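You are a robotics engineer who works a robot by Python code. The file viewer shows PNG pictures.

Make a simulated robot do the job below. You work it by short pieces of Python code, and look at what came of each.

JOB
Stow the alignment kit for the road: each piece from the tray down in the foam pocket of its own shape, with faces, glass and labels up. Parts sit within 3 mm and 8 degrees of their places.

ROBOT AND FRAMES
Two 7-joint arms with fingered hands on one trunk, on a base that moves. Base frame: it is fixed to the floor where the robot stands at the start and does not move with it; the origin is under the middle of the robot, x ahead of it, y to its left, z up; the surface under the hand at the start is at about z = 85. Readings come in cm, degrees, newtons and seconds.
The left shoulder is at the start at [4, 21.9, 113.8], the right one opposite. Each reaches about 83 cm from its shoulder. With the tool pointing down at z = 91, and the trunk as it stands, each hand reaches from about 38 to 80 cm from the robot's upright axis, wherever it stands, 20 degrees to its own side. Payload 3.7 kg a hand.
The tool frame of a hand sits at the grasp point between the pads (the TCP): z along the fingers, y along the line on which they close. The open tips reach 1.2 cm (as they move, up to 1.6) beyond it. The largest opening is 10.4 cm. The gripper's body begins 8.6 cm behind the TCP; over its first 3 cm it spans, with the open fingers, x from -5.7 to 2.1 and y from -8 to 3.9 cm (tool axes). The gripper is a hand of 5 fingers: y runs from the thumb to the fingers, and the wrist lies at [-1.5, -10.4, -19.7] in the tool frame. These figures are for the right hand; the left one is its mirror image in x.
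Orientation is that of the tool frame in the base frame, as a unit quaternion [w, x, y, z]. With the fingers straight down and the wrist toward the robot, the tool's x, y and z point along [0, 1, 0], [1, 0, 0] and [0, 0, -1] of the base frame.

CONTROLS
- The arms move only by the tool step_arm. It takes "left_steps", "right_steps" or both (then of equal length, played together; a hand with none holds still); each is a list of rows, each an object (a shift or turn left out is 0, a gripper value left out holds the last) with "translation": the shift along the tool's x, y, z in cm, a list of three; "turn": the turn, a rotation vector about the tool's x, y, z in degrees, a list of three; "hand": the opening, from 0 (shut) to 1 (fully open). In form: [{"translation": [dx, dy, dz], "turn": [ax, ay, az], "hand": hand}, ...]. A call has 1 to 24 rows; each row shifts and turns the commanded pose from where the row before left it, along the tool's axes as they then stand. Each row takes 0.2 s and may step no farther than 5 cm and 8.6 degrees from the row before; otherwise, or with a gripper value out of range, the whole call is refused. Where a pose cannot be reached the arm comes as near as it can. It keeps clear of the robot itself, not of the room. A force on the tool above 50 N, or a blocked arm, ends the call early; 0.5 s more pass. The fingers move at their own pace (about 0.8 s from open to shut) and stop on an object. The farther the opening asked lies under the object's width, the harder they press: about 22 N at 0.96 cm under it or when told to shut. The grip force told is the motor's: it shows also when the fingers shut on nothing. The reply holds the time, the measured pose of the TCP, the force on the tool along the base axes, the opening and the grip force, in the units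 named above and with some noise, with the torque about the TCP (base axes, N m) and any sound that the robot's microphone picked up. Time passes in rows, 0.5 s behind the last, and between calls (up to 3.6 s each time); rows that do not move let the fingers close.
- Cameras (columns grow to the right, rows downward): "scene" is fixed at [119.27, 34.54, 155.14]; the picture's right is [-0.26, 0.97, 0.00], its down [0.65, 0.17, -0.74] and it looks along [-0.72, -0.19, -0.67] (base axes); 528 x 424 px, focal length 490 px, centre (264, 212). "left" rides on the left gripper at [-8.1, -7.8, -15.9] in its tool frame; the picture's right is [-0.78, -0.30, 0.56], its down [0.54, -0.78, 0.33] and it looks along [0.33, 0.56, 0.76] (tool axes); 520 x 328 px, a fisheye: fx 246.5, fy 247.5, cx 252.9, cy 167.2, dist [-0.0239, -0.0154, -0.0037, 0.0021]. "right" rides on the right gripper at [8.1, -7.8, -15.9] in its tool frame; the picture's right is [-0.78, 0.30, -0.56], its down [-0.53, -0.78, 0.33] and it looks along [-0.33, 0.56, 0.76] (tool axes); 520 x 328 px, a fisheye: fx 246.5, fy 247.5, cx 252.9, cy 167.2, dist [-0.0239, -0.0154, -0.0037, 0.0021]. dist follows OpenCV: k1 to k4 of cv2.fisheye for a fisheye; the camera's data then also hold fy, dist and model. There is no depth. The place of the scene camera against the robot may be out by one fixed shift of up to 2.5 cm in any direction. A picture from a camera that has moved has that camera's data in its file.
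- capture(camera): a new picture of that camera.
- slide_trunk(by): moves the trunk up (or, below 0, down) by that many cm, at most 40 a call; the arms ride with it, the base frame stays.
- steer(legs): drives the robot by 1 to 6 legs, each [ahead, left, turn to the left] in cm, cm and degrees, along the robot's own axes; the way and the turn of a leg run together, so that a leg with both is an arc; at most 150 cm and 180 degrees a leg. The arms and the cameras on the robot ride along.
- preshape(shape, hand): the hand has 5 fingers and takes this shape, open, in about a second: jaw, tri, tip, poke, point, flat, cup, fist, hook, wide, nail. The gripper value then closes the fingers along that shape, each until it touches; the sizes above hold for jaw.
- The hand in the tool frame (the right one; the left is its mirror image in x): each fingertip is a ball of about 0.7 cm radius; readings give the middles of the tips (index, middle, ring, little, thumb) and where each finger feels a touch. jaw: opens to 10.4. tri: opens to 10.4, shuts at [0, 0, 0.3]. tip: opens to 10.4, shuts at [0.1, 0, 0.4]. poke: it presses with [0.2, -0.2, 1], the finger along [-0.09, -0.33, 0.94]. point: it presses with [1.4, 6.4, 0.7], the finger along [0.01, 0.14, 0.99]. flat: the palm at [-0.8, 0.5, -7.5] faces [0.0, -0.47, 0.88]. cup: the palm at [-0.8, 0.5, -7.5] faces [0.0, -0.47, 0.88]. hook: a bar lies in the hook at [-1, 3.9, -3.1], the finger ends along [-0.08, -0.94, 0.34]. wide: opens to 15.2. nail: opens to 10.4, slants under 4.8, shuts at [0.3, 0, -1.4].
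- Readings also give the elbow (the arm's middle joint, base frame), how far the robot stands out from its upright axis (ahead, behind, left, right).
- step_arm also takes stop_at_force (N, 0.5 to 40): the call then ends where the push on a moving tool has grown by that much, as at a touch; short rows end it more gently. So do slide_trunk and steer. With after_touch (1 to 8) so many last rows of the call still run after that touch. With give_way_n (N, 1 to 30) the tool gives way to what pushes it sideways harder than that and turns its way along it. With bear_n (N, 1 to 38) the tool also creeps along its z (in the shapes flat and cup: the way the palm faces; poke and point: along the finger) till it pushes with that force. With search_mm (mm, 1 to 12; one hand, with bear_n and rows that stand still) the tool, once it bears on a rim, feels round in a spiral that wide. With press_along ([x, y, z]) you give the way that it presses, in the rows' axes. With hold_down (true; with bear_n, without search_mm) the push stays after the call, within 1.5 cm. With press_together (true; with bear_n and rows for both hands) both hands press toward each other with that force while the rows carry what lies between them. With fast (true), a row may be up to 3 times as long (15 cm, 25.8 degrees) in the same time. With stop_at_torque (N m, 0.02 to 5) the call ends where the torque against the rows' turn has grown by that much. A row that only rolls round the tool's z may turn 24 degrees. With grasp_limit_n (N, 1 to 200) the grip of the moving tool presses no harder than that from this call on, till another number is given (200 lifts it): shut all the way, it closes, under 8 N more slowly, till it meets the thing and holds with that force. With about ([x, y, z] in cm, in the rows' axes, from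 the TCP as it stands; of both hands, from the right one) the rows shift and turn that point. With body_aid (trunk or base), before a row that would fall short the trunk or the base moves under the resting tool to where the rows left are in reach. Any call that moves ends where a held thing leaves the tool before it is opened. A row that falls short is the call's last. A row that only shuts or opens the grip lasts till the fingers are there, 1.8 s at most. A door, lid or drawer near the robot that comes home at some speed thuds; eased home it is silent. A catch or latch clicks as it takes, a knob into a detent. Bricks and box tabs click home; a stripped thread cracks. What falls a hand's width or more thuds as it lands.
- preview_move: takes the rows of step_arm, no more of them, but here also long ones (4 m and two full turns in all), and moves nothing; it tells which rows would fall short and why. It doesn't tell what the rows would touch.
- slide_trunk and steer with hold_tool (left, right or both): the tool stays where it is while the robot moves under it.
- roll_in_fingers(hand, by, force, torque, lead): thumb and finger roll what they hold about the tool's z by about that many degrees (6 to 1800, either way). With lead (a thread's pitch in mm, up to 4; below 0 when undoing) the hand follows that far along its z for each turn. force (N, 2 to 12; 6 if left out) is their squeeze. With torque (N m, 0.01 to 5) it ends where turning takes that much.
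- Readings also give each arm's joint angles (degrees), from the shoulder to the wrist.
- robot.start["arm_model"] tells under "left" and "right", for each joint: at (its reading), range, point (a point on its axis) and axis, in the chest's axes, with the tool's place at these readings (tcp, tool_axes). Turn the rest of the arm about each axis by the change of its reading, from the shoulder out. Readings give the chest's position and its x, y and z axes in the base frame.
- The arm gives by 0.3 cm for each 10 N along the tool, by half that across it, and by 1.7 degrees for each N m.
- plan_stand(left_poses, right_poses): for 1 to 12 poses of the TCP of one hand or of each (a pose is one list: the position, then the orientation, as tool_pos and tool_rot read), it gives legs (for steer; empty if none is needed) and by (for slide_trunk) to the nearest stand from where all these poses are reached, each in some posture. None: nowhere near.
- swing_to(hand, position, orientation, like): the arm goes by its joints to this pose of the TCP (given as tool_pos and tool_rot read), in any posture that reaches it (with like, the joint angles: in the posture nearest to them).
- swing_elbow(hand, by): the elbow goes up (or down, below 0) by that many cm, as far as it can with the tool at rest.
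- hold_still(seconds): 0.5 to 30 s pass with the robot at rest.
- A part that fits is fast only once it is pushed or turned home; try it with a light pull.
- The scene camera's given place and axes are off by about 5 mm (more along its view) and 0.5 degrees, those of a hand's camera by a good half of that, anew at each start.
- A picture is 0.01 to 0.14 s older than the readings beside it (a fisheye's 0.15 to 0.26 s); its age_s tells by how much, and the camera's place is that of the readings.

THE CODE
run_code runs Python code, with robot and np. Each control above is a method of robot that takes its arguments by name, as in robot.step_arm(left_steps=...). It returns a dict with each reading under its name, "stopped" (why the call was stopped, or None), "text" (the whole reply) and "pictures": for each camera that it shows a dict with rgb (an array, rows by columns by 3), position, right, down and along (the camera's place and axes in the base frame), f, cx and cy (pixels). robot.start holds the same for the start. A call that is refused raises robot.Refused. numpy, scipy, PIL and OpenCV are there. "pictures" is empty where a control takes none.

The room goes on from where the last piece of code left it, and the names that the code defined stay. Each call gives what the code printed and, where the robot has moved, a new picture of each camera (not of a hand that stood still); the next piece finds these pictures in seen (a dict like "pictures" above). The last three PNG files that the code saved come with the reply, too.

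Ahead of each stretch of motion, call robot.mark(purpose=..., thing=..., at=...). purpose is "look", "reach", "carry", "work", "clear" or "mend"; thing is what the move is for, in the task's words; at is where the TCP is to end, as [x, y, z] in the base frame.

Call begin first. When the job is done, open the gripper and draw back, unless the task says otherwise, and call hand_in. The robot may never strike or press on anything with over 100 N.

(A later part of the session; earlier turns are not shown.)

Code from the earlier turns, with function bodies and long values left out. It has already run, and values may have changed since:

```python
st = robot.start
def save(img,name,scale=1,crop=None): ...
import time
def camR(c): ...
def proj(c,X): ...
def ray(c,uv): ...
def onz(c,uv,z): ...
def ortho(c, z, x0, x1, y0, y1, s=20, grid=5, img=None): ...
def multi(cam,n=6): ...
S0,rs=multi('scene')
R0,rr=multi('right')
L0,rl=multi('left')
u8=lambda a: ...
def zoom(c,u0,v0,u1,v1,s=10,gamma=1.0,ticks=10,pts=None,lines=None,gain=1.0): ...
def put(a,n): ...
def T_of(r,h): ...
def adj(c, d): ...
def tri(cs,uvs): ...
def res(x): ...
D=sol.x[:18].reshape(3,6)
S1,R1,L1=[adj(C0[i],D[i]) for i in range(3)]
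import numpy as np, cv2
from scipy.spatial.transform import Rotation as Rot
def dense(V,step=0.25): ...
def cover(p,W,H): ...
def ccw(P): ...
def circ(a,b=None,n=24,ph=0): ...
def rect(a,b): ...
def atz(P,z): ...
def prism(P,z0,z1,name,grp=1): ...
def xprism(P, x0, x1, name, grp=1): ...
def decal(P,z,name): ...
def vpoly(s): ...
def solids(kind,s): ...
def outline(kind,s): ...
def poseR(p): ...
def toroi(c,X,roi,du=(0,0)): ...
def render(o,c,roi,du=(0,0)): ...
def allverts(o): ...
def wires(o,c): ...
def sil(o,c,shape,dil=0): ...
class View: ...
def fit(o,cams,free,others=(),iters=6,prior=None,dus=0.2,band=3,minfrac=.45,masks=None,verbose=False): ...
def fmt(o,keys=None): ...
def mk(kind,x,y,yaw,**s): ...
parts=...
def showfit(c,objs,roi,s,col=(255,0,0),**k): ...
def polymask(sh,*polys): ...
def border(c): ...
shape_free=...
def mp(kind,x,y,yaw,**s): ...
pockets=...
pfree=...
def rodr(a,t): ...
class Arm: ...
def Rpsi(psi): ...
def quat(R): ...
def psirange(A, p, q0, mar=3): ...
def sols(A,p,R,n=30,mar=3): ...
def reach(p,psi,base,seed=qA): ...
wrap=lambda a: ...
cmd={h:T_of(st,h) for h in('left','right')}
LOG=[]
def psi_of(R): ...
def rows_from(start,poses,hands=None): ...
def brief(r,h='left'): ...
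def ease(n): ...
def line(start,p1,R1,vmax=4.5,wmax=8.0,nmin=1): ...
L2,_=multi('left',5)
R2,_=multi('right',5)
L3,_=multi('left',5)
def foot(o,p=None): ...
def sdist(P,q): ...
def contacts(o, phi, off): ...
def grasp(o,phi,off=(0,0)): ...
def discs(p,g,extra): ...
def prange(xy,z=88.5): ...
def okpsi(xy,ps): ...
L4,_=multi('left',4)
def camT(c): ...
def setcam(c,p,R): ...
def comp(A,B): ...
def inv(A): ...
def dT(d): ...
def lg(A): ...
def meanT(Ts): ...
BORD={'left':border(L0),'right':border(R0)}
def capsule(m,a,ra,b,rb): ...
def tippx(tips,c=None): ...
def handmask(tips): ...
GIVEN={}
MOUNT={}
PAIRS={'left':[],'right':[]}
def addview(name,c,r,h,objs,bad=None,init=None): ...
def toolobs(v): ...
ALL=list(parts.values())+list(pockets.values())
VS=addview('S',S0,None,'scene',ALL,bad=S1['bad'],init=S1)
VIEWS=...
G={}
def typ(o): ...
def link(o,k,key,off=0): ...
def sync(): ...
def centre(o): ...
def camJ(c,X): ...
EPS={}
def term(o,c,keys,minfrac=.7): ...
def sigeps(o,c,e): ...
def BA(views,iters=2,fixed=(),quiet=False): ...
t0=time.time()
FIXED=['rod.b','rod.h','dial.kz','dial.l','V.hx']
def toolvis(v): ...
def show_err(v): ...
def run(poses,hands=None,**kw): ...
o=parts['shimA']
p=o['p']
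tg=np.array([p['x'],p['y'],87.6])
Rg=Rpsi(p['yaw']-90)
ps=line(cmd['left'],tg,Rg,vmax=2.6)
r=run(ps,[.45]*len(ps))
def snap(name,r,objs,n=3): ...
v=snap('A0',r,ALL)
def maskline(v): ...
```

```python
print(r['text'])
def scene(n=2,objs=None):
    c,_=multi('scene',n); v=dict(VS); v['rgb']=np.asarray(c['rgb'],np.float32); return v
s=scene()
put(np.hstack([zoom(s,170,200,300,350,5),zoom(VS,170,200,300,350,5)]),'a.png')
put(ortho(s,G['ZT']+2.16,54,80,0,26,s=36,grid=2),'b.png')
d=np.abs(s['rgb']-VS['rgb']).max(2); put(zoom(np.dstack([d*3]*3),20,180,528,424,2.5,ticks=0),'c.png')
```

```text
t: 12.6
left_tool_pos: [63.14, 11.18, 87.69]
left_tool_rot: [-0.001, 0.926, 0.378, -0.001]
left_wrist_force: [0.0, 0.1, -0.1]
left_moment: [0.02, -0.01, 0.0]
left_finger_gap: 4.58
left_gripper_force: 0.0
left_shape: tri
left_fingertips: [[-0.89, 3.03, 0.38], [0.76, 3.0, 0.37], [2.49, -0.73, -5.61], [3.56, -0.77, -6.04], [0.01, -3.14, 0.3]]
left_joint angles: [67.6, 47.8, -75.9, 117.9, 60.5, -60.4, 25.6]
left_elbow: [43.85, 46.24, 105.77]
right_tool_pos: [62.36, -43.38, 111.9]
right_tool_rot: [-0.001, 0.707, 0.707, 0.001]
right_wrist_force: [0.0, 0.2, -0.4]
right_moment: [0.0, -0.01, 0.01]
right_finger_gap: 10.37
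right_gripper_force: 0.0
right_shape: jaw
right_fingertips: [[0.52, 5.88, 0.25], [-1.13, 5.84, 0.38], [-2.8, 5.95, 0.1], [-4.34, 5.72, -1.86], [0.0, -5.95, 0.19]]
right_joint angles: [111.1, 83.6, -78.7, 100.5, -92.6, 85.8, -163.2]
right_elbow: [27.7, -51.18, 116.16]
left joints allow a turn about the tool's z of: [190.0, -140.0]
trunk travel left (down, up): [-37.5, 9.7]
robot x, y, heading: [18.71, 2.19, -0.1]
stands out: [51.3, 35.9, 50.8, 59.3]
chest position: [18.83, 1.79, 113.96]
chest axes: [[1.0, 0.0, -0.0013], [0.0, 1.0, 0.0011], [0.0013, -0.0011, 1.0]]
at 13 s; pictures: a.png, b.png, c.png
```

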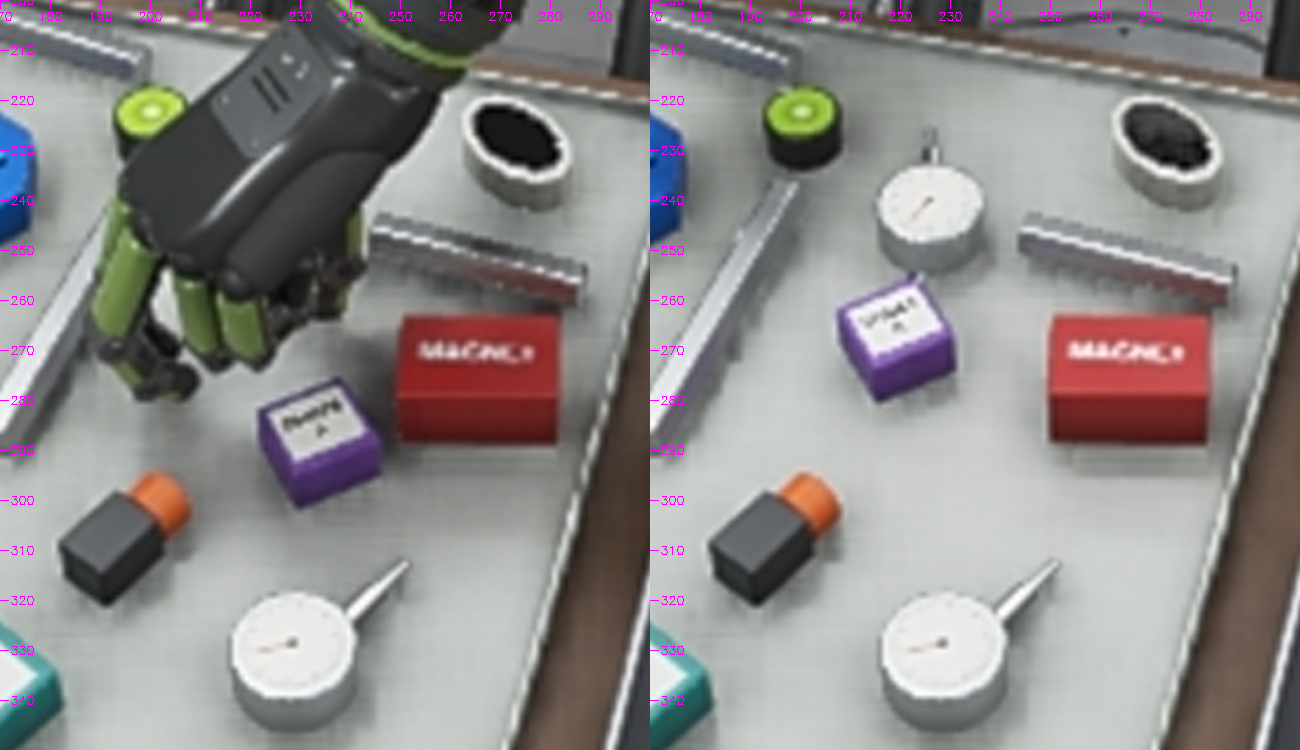

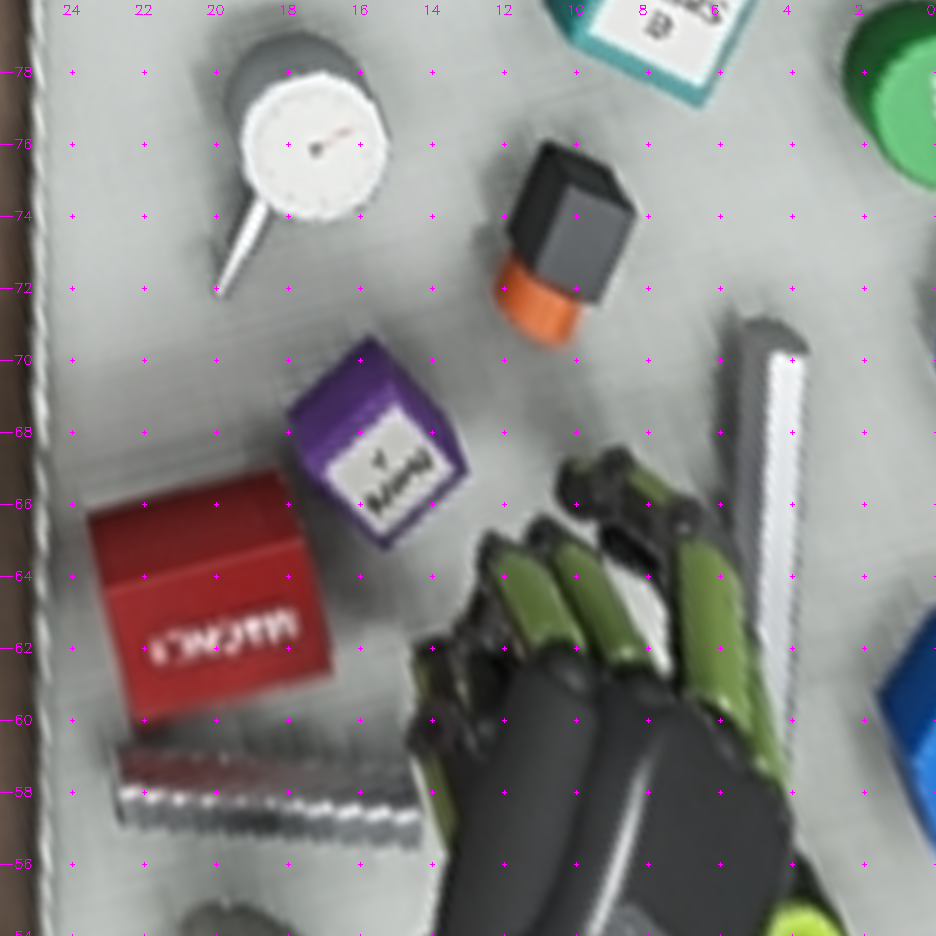

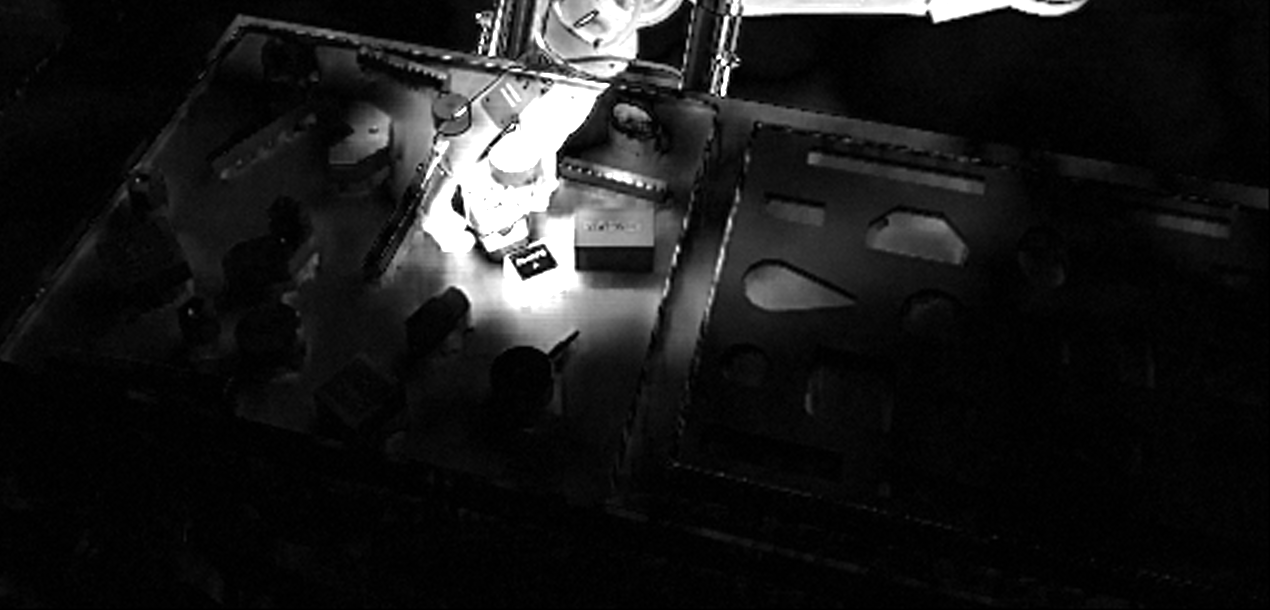

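```python
def handmask(tips):
    m=polymask((328,520),[(0,200),(80,200),(150,132),(170,117),(200,116),(211,140),(211,185),(184,245),(168,290),(142,302),(142,328),(0,328)]).astype(np.uint8)
    t=tippx(tips); u=(-tips[4][1]-3.14)/2.8; K=np.array([232,252])+u*np.array([9,6]); J=(K+t[4])/2+np.array([2,6])*(1-u)
    capsule(m,(203,216),34,K,20); capsule(m,K,20,J,14); capsule(m,J,14,t[4],12)
    K2=np.array([230,147])+u*np.array([2,-6]); capsule(m,(200,137),18,K2,15); capsule(m,K2,15,t[0],9); capsule(m,(205,158),12,K2+[-4,16],13); capsule(m,K2+[-4,16],13,t[1],9)
    return m.astype(bool)|BORD['left']
import copy
def moved(n,**kw):
    old=parts[n]; new=dict(kind=old['kind'],p=dict(old['p']),name=old['name']+'_',link=dict(old['link'])); new['p'].update(kw)
    for k in('x','y','yaw'):
        if k in new['link']: link(new,k,new['name']+'.'+k)
    parts[n]=new; ALL.append(new); return old,new
old,new=moved('shimA',x=67.1,y=15.3)
live=lambda: list(parts.values())+list(pockets.values())
v['bad']=handmask(v['tips']); v['objs']=[o for o in live() if o is not new]; VIEWS.append(v)
for k in VIEWS:
    if k['hand']=='left' and k['name']!='L0': k['bad']=handmask(k['tips'])
def register(v,iters=3,objs=None,minfrac=.7,prior=True):
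    for it in range(iters):
        H=np.zeros((6,6)); g=np.zeros(6); back=[]
        for o in (objs or v['objs']):
            t=term(o,v,[],minfrac)
            if t is None: continue
            w,A,b=t; Jc=camJ(v,centre(o)); s=sigeps(o,v,w.du); M=np.c_[Jc,np.eye(2)]
            A2=M.T@A@M; b2=M.T@b; A2[-2:,-2:]+=np.eye(2)/s**2; b2[-2:]-=w.du/s**2; K=np.linalg.inv(A2[-2:,-2:])
            H+=A2[:6,:6]-A2[:6,6:]@K@A2[6:,:6]; g+=b2[:6]-A2[:6,6:]@K@b2[6:]; back.append((o,K,A2[6:,:6],b2[6:],w.du))
        To=toolobs(v); f=lambda d: lg(comp(inv(To),comp(comp(camT(v),dT(d)),inv(MOUNT['left']))))/[.08,.08,.08,.1,.1,.1]
        r0=f(np.zeros(6)); J=np.stack([(f(np.eye(6)[i]*1e-3)-r0)/1e-3 for i in range(6)],1); H+=J.T@J; g-=J.T@r0
        d=np.linalg.solve(H,g); setcam(v,*comp(camT(v),dT(d)))
        for o,K,A,b,du in back: EPS[(o['name'],v['name'])]=(du+K@(b-A@d))*(1 if it>0 else 0)
    v['used']=[o['name'] for o,*_ in back]; e=np.array([EPS[(n,v['name'])] for n in v['used']])
    print('reg',v['name'],len(back),'eps rms %.2f'%(np.sqrt(np.mean(e**2)) if len(e) else -1),'last',np.round(np.abs(d).max(),3),'pres',np.round(r0,1))
register(v,4)
BA(VIEWS,3,FIXED)
s=scene(); fit(new,[s],['x','y','yaw'],parts.values(),dus=.1); print(fmt(new))
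for k in('x','y','yaw'): G[new['link'][k][0]]=new['p'][k]
show_err(v)
put(zoom(v,150,0,480,328,4,lines=[w for o in live() for w in wires(o,v)]+maskline(v),pts=tippx(v['tips'])),'a.png')
put(showfit(s,[new],(200,255,290,320),8),'b.png')
```

```text
reg A0 13 eps rms 0.35 last 0.009 pres [-0.3 -1.8  0.7  0.  -1.1 -0.5]
iter 0 max step nut2.yaw 1.638 cam step 0.067 eps rms 0.228
iter 1 max step nut2.yaw 1.719 cam step 0.023 eps rms 0.204
iter 2 max step nut2.yaw 0.9 cam step 0.014 eps rms 0.197
S 36 [ 0.7 -0.2  0.2 -0.6 -0.8  0.7]
L0 26 [-0.1  0.2 -0.5  0.1  0.6  0.3]
R0 28 [-0.1  0.8 -0.  -0.3 -0.3  0.6]
L2 29 [ 0.1 -1.2 -0.5 -0.1  0.4  0.1]
R2 7 [ 0.  -0.6  0.1  0.4  0.2 -0.7]
L3 29 [ 0.   0.7  0.  -0.3 -0.2 -0.2]
L4 18 [ 0.4  1.2  0.6  0.6 -0.3  0.2]
A0 13 [-0.2 -1.1  0.3 -0.3 -0.7 -0.5]
mountL [-0.18  0.33 -0.14 -0.14  0.09 -0.11] [ -7.85  -7.97 -16.07] sd [0.14 0.11 0.17 0.08 0.07 0.1 ]
{'ZT': (85.34, 0.22), 'ZF': (87.66, 0.22), 'dep': (0.73, 0.0), 'foamyaw': (0.45, 0.02)}
x=66.95 y=15.16 z=85.34 yaw=42.91 a=3.27 l=2.69 h=2.19
vis-cmd [0.02 0.08 0.09] [-0.03  0.2   0.12]  read-vis [ 0.07 -0.05  0.02] [ 0.07 -0.04 -0.05]
at 13 s; pictures: a.png, b.png
```

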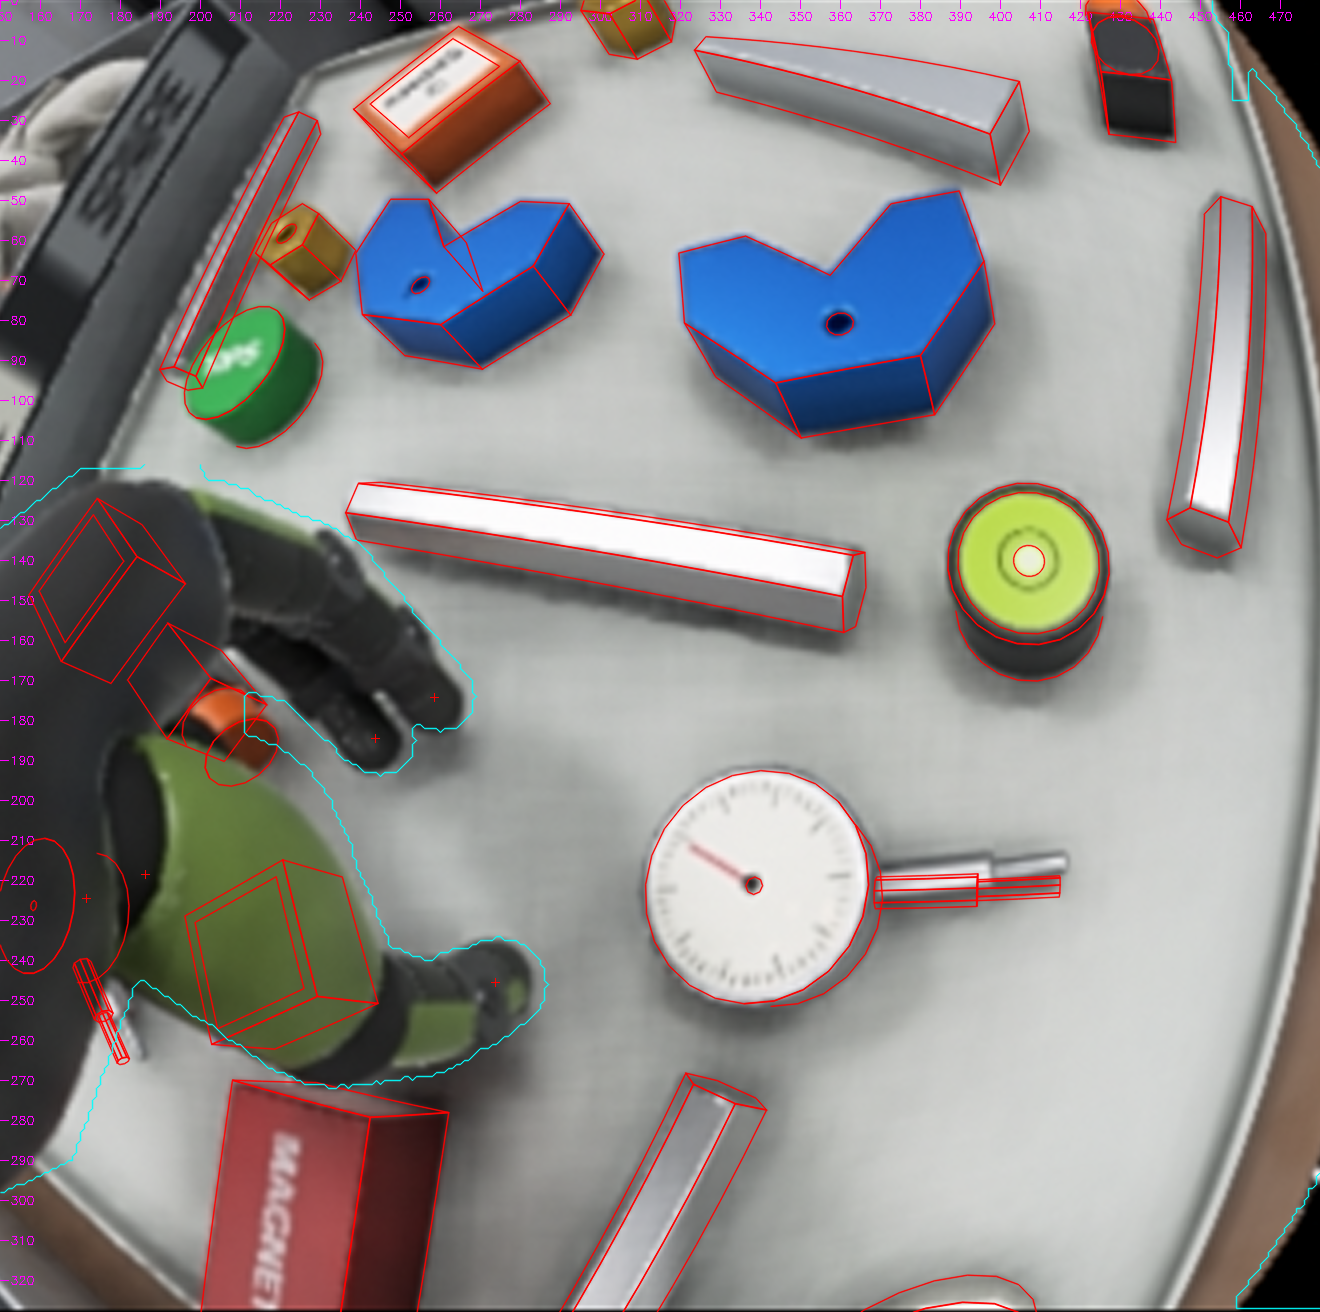

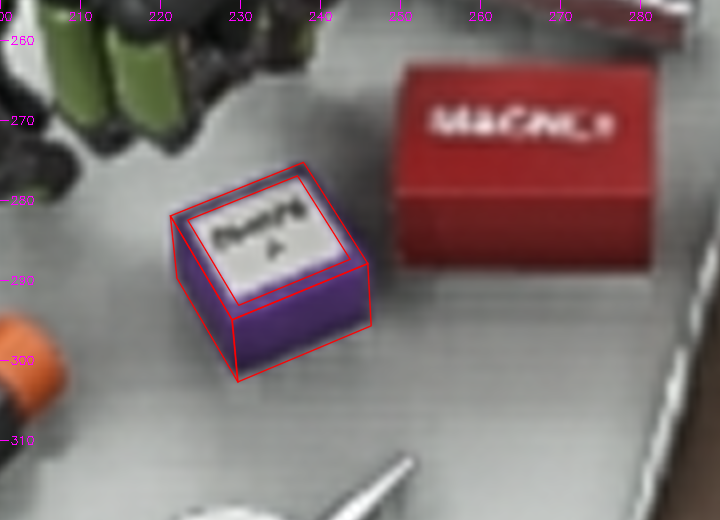

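```python
def prof(t,T,a):
    # trapezoid with ramp a, 0..1 over 0..T
    a=min(a,T/2); t=np.clip(t,0,T); v=1/(T-a)
    return np.where(t<a,v*t*t/(2*a),np.where(t>T-a,1-v*(T-t)**2/(2*a),v*(t-a/2)))
def dur(d,v,a):
    d=abs(d)
    return d/v+a if d/v>=a else max(2*np.sqrt(d*a/v),1e-3)
def tinv(f,T,a):
    t=np.linspace(0,T,400); return float(np.interp(f,prof(t,T,a),t))
def hop(start,p1,psi1,zc,up=2.0,down=2.0,vh=4.4,w=8.3,vz=2.4,ah=2.5,az=1.5,psi0=None,via=None,lean1=None):
    p0,R0_=start; a0=psi_of(R0_) if psi0 is None else psi0; p1=np.asarray(p1,float)
    l0=Rot.from_matrix(Rpsi(a0).T@R0_).as_rotvec(); l1=np.zeros(3) if lean1 is None else np.radians(lean1)
    zc=max(zc,p0[2],p1[2]); du=zc-p0[2]; dd=zc-p1[2]; dh=np.linalg.norm((p1-p0)[:2])*(1.08 if via is not None else 1)
    Tu=dur(du,vz,az); Td=dur(dd,vz,az); Th=max(dur(dh,vh,ah),dur(np.hypot(psi1-a0,np.degrees(np.linalg.norm(l1-l0))),w,ah*.6))
    if Th==dur(dh,vh,ah): aa=ah
    else: aa=min(ah,max(ah*.6,Th-abs(psi1-a0)/w))
    t1=tinv(min(up/du,1),Tu,az) if du>1e-3 and up>0 else 0
    t2=t1+Th-(tinv(max(1-down/dd,0),Td,az) if dd>1e-3 else 0); t2=max(t2,Tu)
    T=max(t2+Td,t1+Th); n=int(np.ceil(T-.02))
    while True:
        t=np.arange(1,n+1)*T/n; f=prof(t-t1,Th,aa); z=p0[2]+du*prof(t,Tu,az)-dd*prof(t-t2,Td,az)
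        xy=p0[:2]+f[:,None]*(p1-p0)[:2]
        if via is not None: xy=xy+(4*f*(1-f))[:,None]*np.asarray(via)
        P_=[(np.r_[xy[i],z[i]],Rpsi(a0+f[i]*(psi1-a0))@Rot.from_rotvec(l0+(l1-l0)*f[i]).as_matrix()) for i in range(n)]
        rw=rows_from(start,P_)
        if max(np.linalg.norm(k['translation']) for k in rw)<4.95 and max(np.linalg.norm(k['turn']) for k in rw)<8.55: return P_
        n+=1
def check(poses):
    pv=robot.preview_move(left_steps=rows_from(cmd['left'],poses[:24] if len(poses)<=24 else [poses[i] for i in np.unique(np.linspace(0,len(poses)-1,24).round().astype(int))]))
    ok='every row is in reach' in pv['text']
    if not ok: print(pv['text'])
    return ok
p=parts['shimA']['p']; tg=np.array([p['x'],p['y'],87.15]); ps=hop(cmd['left'],tg,43.7,91.5,up=2.2,down=2.8)
for q,Q in ps: print(np.round(q,1),round(psi_of(Q),1))
if check(ps):
    robot.mark(purpose='mend',thing='SHIMS A box',at=tg.tolist())
    r=run(ps,[.47]*len(ps)); v=snap('A1',r,live()); register(v); show_err(v)
    put(zoom(v,150,60,480,328,4,lines=[w for o in live() for w in wires(o,v)]+maskline(v),pts=tippx(v['tips'])),'a.png')
```

```text
[63.  11.2 88.4] -45.7
[63.  11.2 90.5] -45.4
[63.2 11.4 91.5] -41.0
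[63.6 11.7 91.5] -32.8
[63.9 12.1 91.5] -24.6
[64.3 12.5 91.5] -16.4
[64.7 12.8 91.5] -8.2
[65.  13.2 91.5] 0.1
[65.4 13.6 91.5] 8.3
[65.8 14.  91.5] 16.5
[66.1 14.3 91.5] 24.7
[66.5 14.7 91.5] 33.0
[66.8 15.  91.4] 40.6
[66.9 15.2 90.1] 43.7
[66.9 15.2 87.9] 43.7
[66.9 15.2 87.2] 43.7
t=16.1 stop= None pos [66.99 15.22 87.13] psi 43.69 err [ 0.04  0.06 -0.02] [ 0.11 -0.05 -0.01] F [0.1, -0.9, -0.2] gap 4.77 grip 0.1
   q [83.5, 29.1, -94.5, 108.2, 50.8, -104.7, 120.7] tips [[-0.99, 3.16, 0.37], [0.87, 3.13, 0.46], [2.49, -0.73, -5.61], [3.56, -0.77, -6.04], [0.04, -3.2, 0.39]]
    {"left joints allow a turn about the tool's z of": [270.0, -60.0]}
reg A1 16 eps rms 0.27 last 0.135 pres [-0.2  0.6 -1.8  1.2 -1.6  0.7]
vis-cmd [0.14 0.05 0.19] [-0.25  0.04 -0.1 ]  read-vis [-0.07 -0.03 -0.25] [ 0.34 -0.02  0.11]
at 16 s; pictures: scene, left, a.png
```

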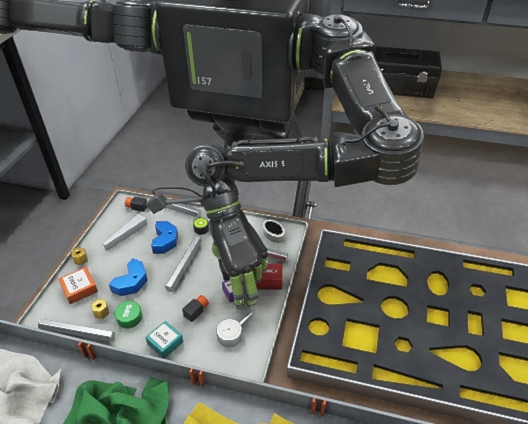

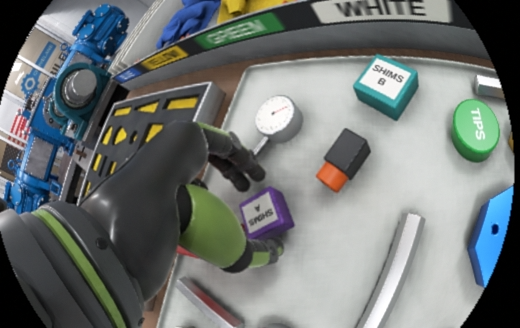

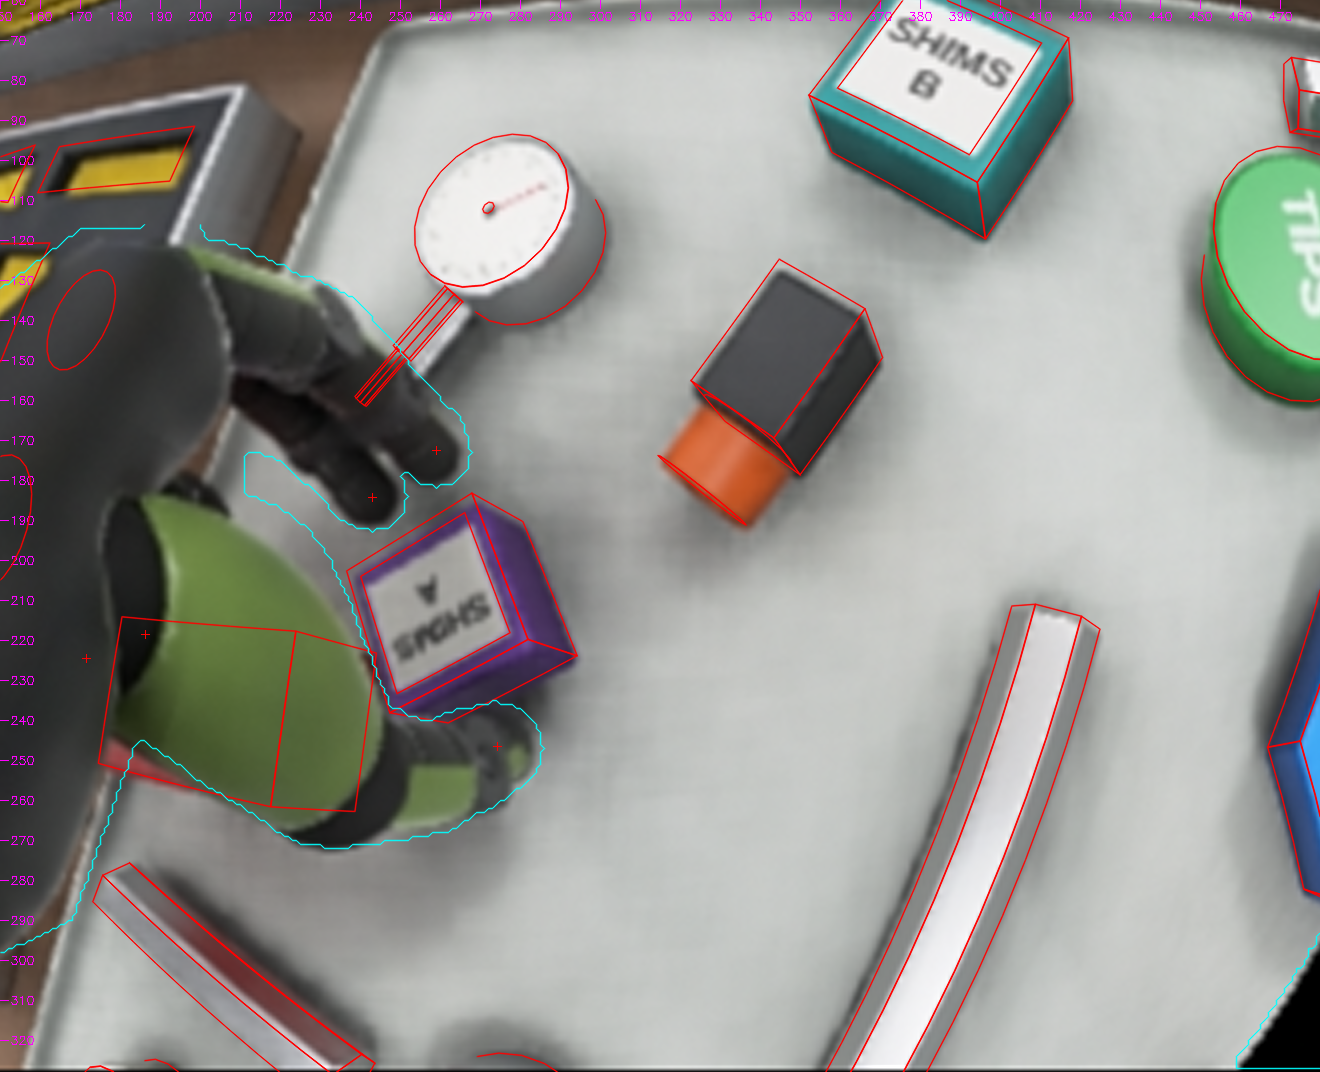

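```python
def good(v,o,maxd=45,minel=28):
    d=v['position']-centre(o); n=np.linalg.norm(d); return n<maxd and np.degrees(np.arcsin(d[2]/n))>minel
v['occ']=[o for o in live() if not o.get('pocket') and not good(v,o)]
v['objs']=[o for o in live() if good(v,o)]
register(v,5); print({n:np.round(EPS[(n,'A1')],1).tolist() for n in v['used']}); show_err(v)
s['objs']=[parts['shimA']]; 
VIEWS.append(v); BA(VIEWS,3,FIXED); show_err(v); print(fmt(parts['shimA']))
print({n:np.round(EPS[(n,'A1')],1).tolist() for n in v['used']})
put(zoom(v,150,30,500,328,4,lines=[w for o in live() for w in wires(o,v)],pts=tippx(v['tips'])),'a.png')
```

```text
reg A1 6 eps rms 0.56 last 0.02 pres [-1.   1.7 -5.3 -0.8  0.7  1.4]
{'shimA_': [0.1, 0.1], 'shimB': [-0.1, 0.1], 'tips': [0.0, -0.3], 'rodS2': [1.3, -1.2], 'clamp2': [-0.1, 0.2], 'dial2': [0.7, 0.2]}
vis-cmd [0.24 0.06 0.36] [ 0.19  0.01 -0.15]  read-vis [-0.17 -0.04 -0.42] [-0.11  0.    0.16]
iter 0 max step nut2.yaw 1.178 cam step 0.173 eps rms 0.22
iter 1 max step nut2.yaw 1.258 cam step 0.022 eps rms 0.224
iter 2 max step nut2.yaw 1.066 cam step 0.024 eps rms 0.226
S 36 [ 0.5 -0.2  0.1 -0.6 -0.7  0.8]
L0 26 [ 0.3 -0.5 -0.1  0.4  0.7  0. ]
R0 28 [ 0.1  0.8 -0.  -0.3 -0.   0.5]
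L2 29 [ 0.3 -1.5  0.2  0.   0.3 -0. ]
R2 7 [-0.3 -0.8  0.1  0.4  0.  -0.6]
L3 29 [ 0.2  0.4  0.7 -0.1 -0.2 -0.4]
L4 18 [ 0.2  1.5  1.7  0.5 -0.3 -0.1]
A0 13 [-0.2 -0.8  1.6 -0.2 -0.9 -0.7]
A1 6 [-0.8  0.6 -4.3 -0.6  0.3  1.2]
mountL [-0.14  0.25 -0.2  -0.09  0.1  -0.02] [ -7.96  -7.96 -16.1 ] sd [0.13 0.09 0.16 0.08 0.07 0.09]
{'ZT': (85.25, 0.22), 'ZF': (87.58, 0.22), 'dep': (0.73, 0.0), 'foamyaw': (0.38, 0.02)}
vis-cmd [0.14 0.01 0.24] [ 0.14 -0.02 -0.11]  read-vis [-0.07  0.01 -0.3 ] [-0.06  0.04  0.12]
x=66.93 y=15.02 z=85.25 yaw=41.89 a=3.28 l=2.67 h=2.19
{'shimA_': [0.0, 0.0], 'shimB': [-0.0, 0.2], 'tips': [-0.0, -0.2], 'rodS2': [2.0, -0.5], 'clamp2': [-0.1, 0.1], 'dial2': [0.7, 0.3]}
at 16 s; pictures: a.png
```

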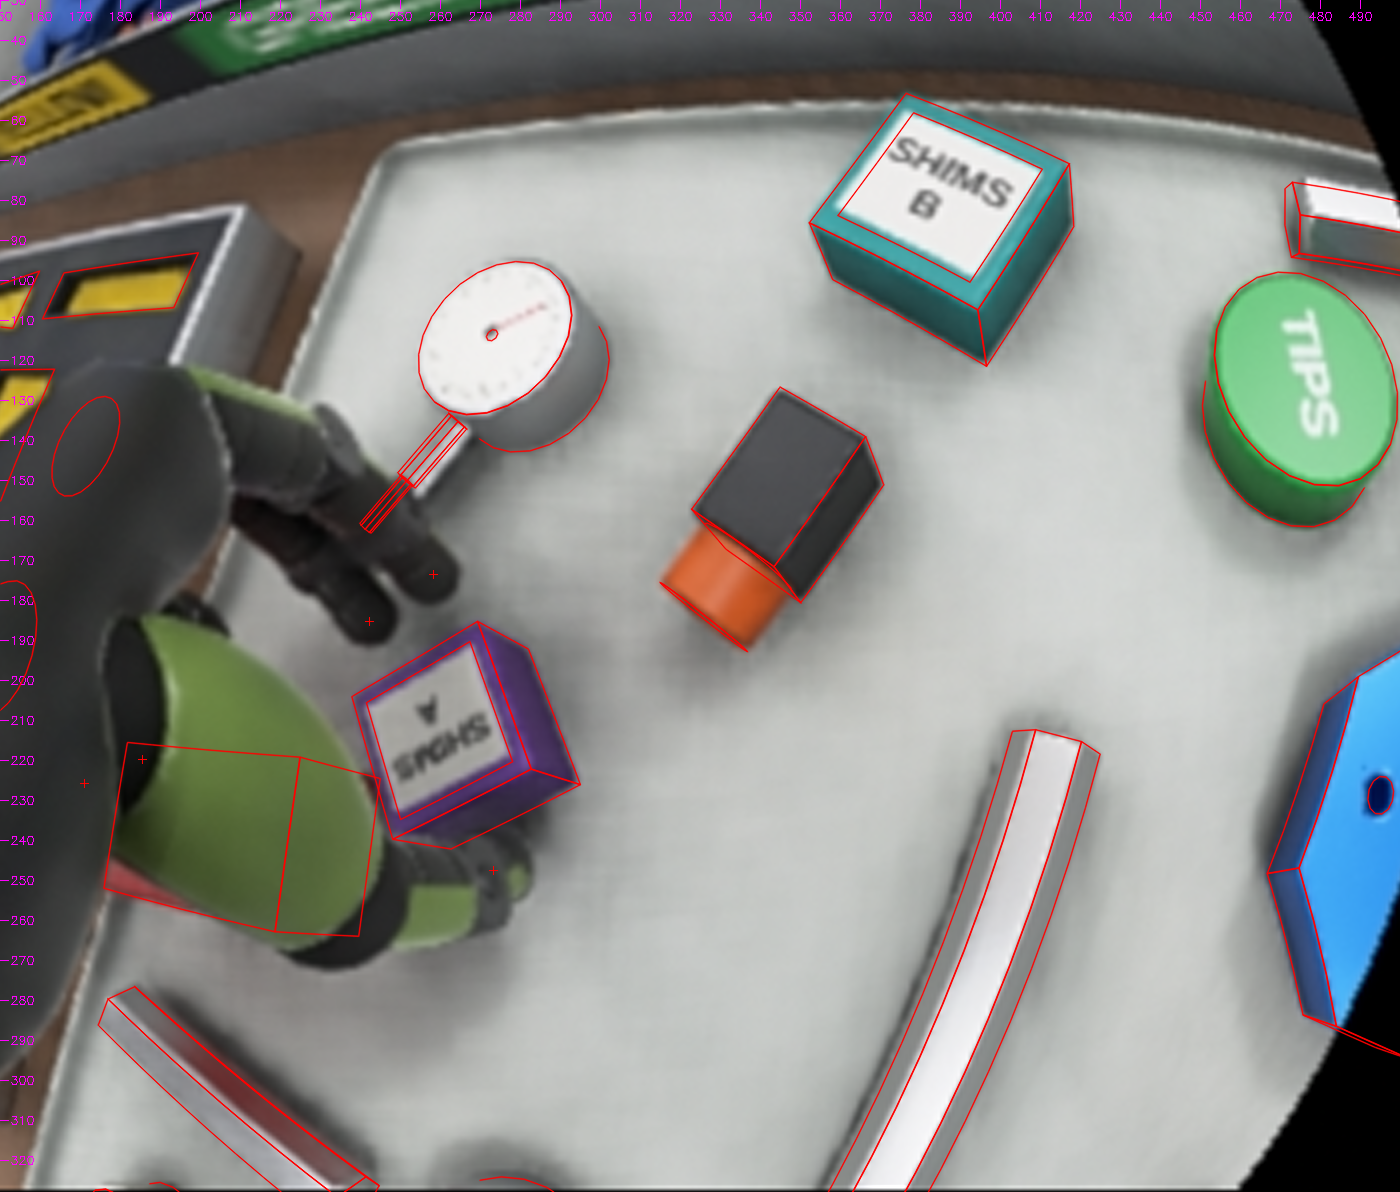

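```python
c,_=multi('left',3); print(c['age_s'],c['position'],v['raw'][0])
g=lambda a: np.float32(a).mean(2)
print(cv2.phaseCorrelate(g(c['rgb'])[40:200,300:460],g(v['rgb'])[40:200,300:460]))
VIEWS.pop()
robot.mark(purpose='reach',thing='SHIMS A box',at=cmd['left'][0].tolist())
r=run([cmd['left']],[0.2],grasp_limit_n=14); print(r['text'][:900])
v2=snap('A2',r,[o for o in live() if good(v,o) and o is not parts['shimA']]); v2['occ']=v['occ']+[parts['shimA']]; register(v2,4); show_err(v2)
h=dict(kind='shim',p=dict(parts['shimA']['p']),name='held'); fit(h,[v2],['x','y','yaw'],dus=.05); print(fmt(h))
put(zoom(v2,200,140,340,280,8,lines=wires(h,v2)+maskline(v2),pts=tippx(v2['tips'])),'a.png')
```

```text
0.194 [ 67.13   3.94 102.99] [ 67.13   3.94 102.99]
((-0.02203163529806318, 0.0162171966792215), 0.9932787211239338)
t=17.2 stop= None pos [66.96 15.22 87.1 ] psi 43.59 err [ 0.01  0.06 -0.05] [ 0.05  0.11 -0.11] F [0.5, 0.5, 0.1] gap 3.07 grip 13.8
   q [83.4, 29.1, -94.5, 108.2, 50.7, -104.7, 120.7] tips [[-0.91, 2.22, 0.38], [0.97, 2.18, 0.38], [2.39, -0.81, -6.05], [3.46, -0.78, -6.63], [0.05, -2.23, 0.31]]
    {'left_mean force': [0.01, 0.18, 0.45], 'left_touch': [[-0.83, 1.69, 0.43], [0.86, 1.67, 0.39], None, None, [-0.01, -1.79, 0.31]], 'right_mean force': [-0.1, -0.12, 0.2], "left joints allow a turn about the tool's z of": [270.0, -60.0]}
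t: 17.2
left_tool_pos: [66.96, 15.22, 87.1]
left_tool_rot: [-0.001, 0.394, 0.919, 0.0]
left_wrist_force: [0.5, 0.5, 0.1]
left_mean force: [0.01, 0.18, 0.45]
left_moment: [-0.02, -0.02, -0.05]
left_finger_gap: 3.07
left_gripper_force: 13.8
left_shape: tri
left_fingertips: [[-0.91, 2.22, 0.38], [0.97, 2.18, 0.38], [2.39, -0.81, -6.05], [3.46, -0.78, -6.63], [0.05, -2.23, 0.31]]
left_touch: [[-0.83, 1.69, 0.43], [0.86, 1.67, 0.39], -, -, [-0.01, -1.79, 0.31]]
left_joint angles: [83.4, 29.1, -94.5, 108.2, 50.7, -104.7, 120.7]
left_elbow: [51.27, 37.4, 110.22]
right_tool_pos: [62.36, -43.38, 111.89]
right_tool_rot: [-0.001, 0.707, 0.707, 0.001]
right_wrist_force: [-0.6, 0.2, -0.1]
right_mean force: [-0.1, -0.12, 0.2]
right_moment: [0.0, 0.0, -0.02]
right_finger_gap: 10.37
right_gripper_force: 0.0
right_shape: jaw
right_fingertips: [[0.52, 5.88, 0.25], [-1.13, 5.84, 0.38], [-2.8, 5.95, 0.1], [
reg A2 5 eps rms 0.21 last 0.052 pres [-1.1  0.8  0.1 -0.4  1.5  0.8]
vis-cmd [ 0.14  0.   -0.1 ] [ 0.18  0.14 -0.12]  read-vis [-0.1   0.02  0.01] [-0.15 -0.03  0.04]
x=67.25 y=15.46 z=85.25 yaw=41.41 a=3.28 l=2.67 h=2.19
at 17 s; pictures: scene, left, a.png
```

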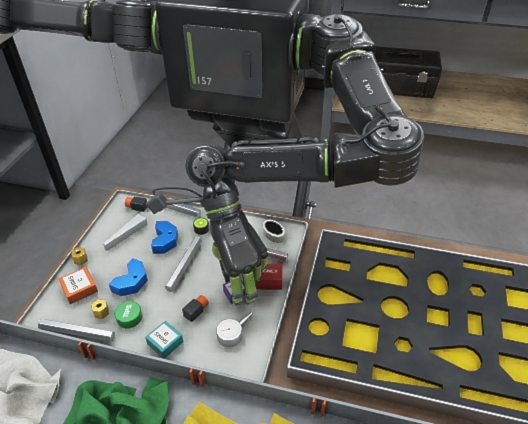

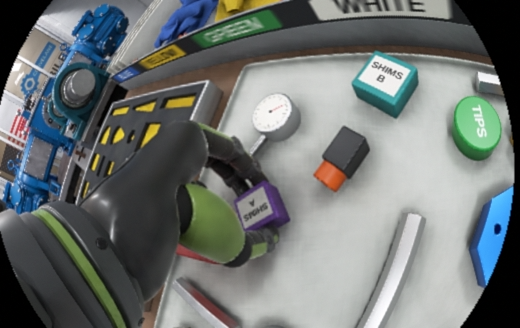

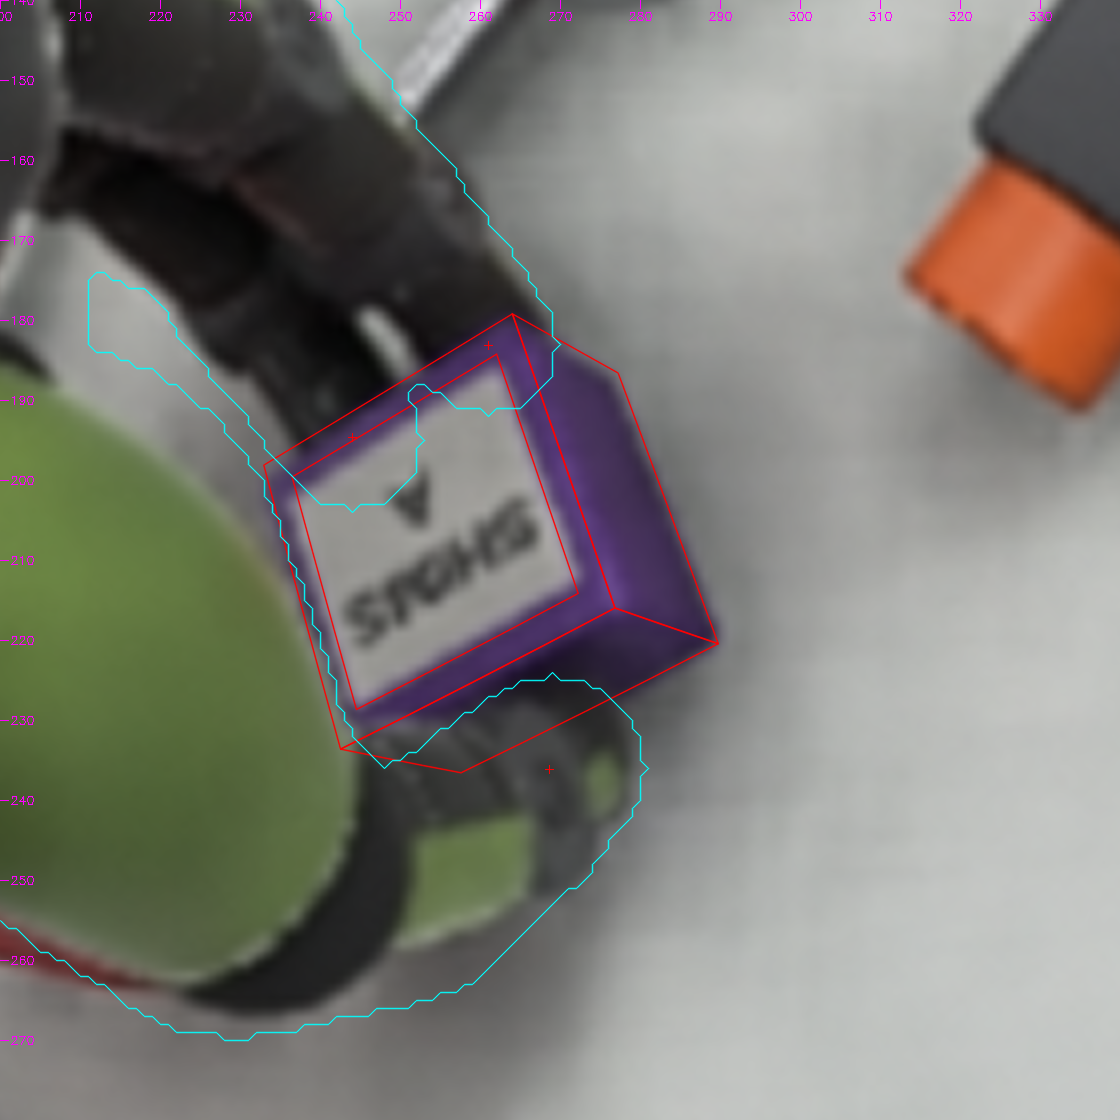

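```python
def intool(o,v):
    R,t=poseR(o['p']); T=toolvis(v); Rr=T[1].T@R
    return np.round(T[1].T@(t-T[0]),2), np.round(T[1].T@(t+R[:,2]*o['p']['h']-T[0]),2), round(o['p']['yaw']-psi_of(T[1]),1)
h1=dict(kind='shim',p=dict(parts['shimA']['p']),name='h1'); fit(h1,[v],['x','y','yaw','a','l','h'],dus=.02,iters=8); print(fmt(h1),intool(h1,v))
h2=dict(kind='shim',p=dict(h1['p']),name='h2'); h2['p'].update(x=67.25,y=15.46)
for fr in(['x','y','yaw'],['x','y','z','yaw'],['x','y','z','yaw','rx','ry']):
    w=fit(h2,[v2],fr,dus=.02,iters=8); print(fmt(h2),intool(h2,v2),w[0].cost,{k:round(x,2) for k,x in h2['sd'].items()})
s=scene()
put(np.hstack([zoom(v,225,165,300,265,8,gamma=.6,lines=wires(h1,v),pts=tippx(v['tips'])),zoom(v2,225,165,300,265,8,gamma=.6,lines=wires(h2,v2),pts=tippx(v2['tips']))]),'a.png')
put(np.hstack([zoom(v,225,165,300,265,8,gamma=.6),zoom(v2,225,165,300,265,8,gamma=.6)]),'b.png')
T=toolvis(v2); put(zoom(s,210,255,275,315,12,gamma=.7,lines=wires(h2,s),pts=proj(s,T[0]+np.array(v2['tips'])@T[1].T)),'c.png')
```

```text
x=66.95 y=15.03 z=85.25 yaw=41.55 a=3.30 l=2.57 h=2.20 (array([-0.01, -0.2 ,  2.14]), array([-0.  , -0.2 , -0.06]), np.float64(-2.0))
x=67.24 y=15.46 z=85.25 yaw=42.67 a=3.30 l=2.57 h=2.20 (array([0.1 , 0.32, 1.8 ]), array([ 0.11,  0.32, -0.4 ]), np.float64(-0.9)) 957.1297665948435 {'x': np.float64(0.01), 'y': np.float64(0.01), 'yaw': np.float64(0.45)}
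x=67.22 y=15.09 z=85.85 yaw=43.66 a=3.30 l=2.57 h=2.20 (array([-0.16,  0.04,  1.19]), array([-0.15,  0.04, -1.01]), np.float64(0.1)) 912.6167866694564 {'x': np.float64(0.01), 'y': np.float64(0.02), 'z': np.float64(0.03), 'yaw': np.float64(0.33)}
x=67.05 y=14.94 z=86.05 yaw=45.35 a=3.30 l=2.57 h=2.20 rx=0.91 ry=5.34 (array([-0.14, -0.18,  0.99]), array([-0.3 , -0.06, -1.19]), np.float64(1.8)) 759.0236866845062 {'x': np.float64(0.01), 'y': np.float64(0.02), 'z': np.float64(0.02), 'yaw': np.float64(0.29), 'rx': np.float64(0.3), 'ry': np.float64(0.29)}
at 17 s; pictures: a.png, b.png, c.png
```

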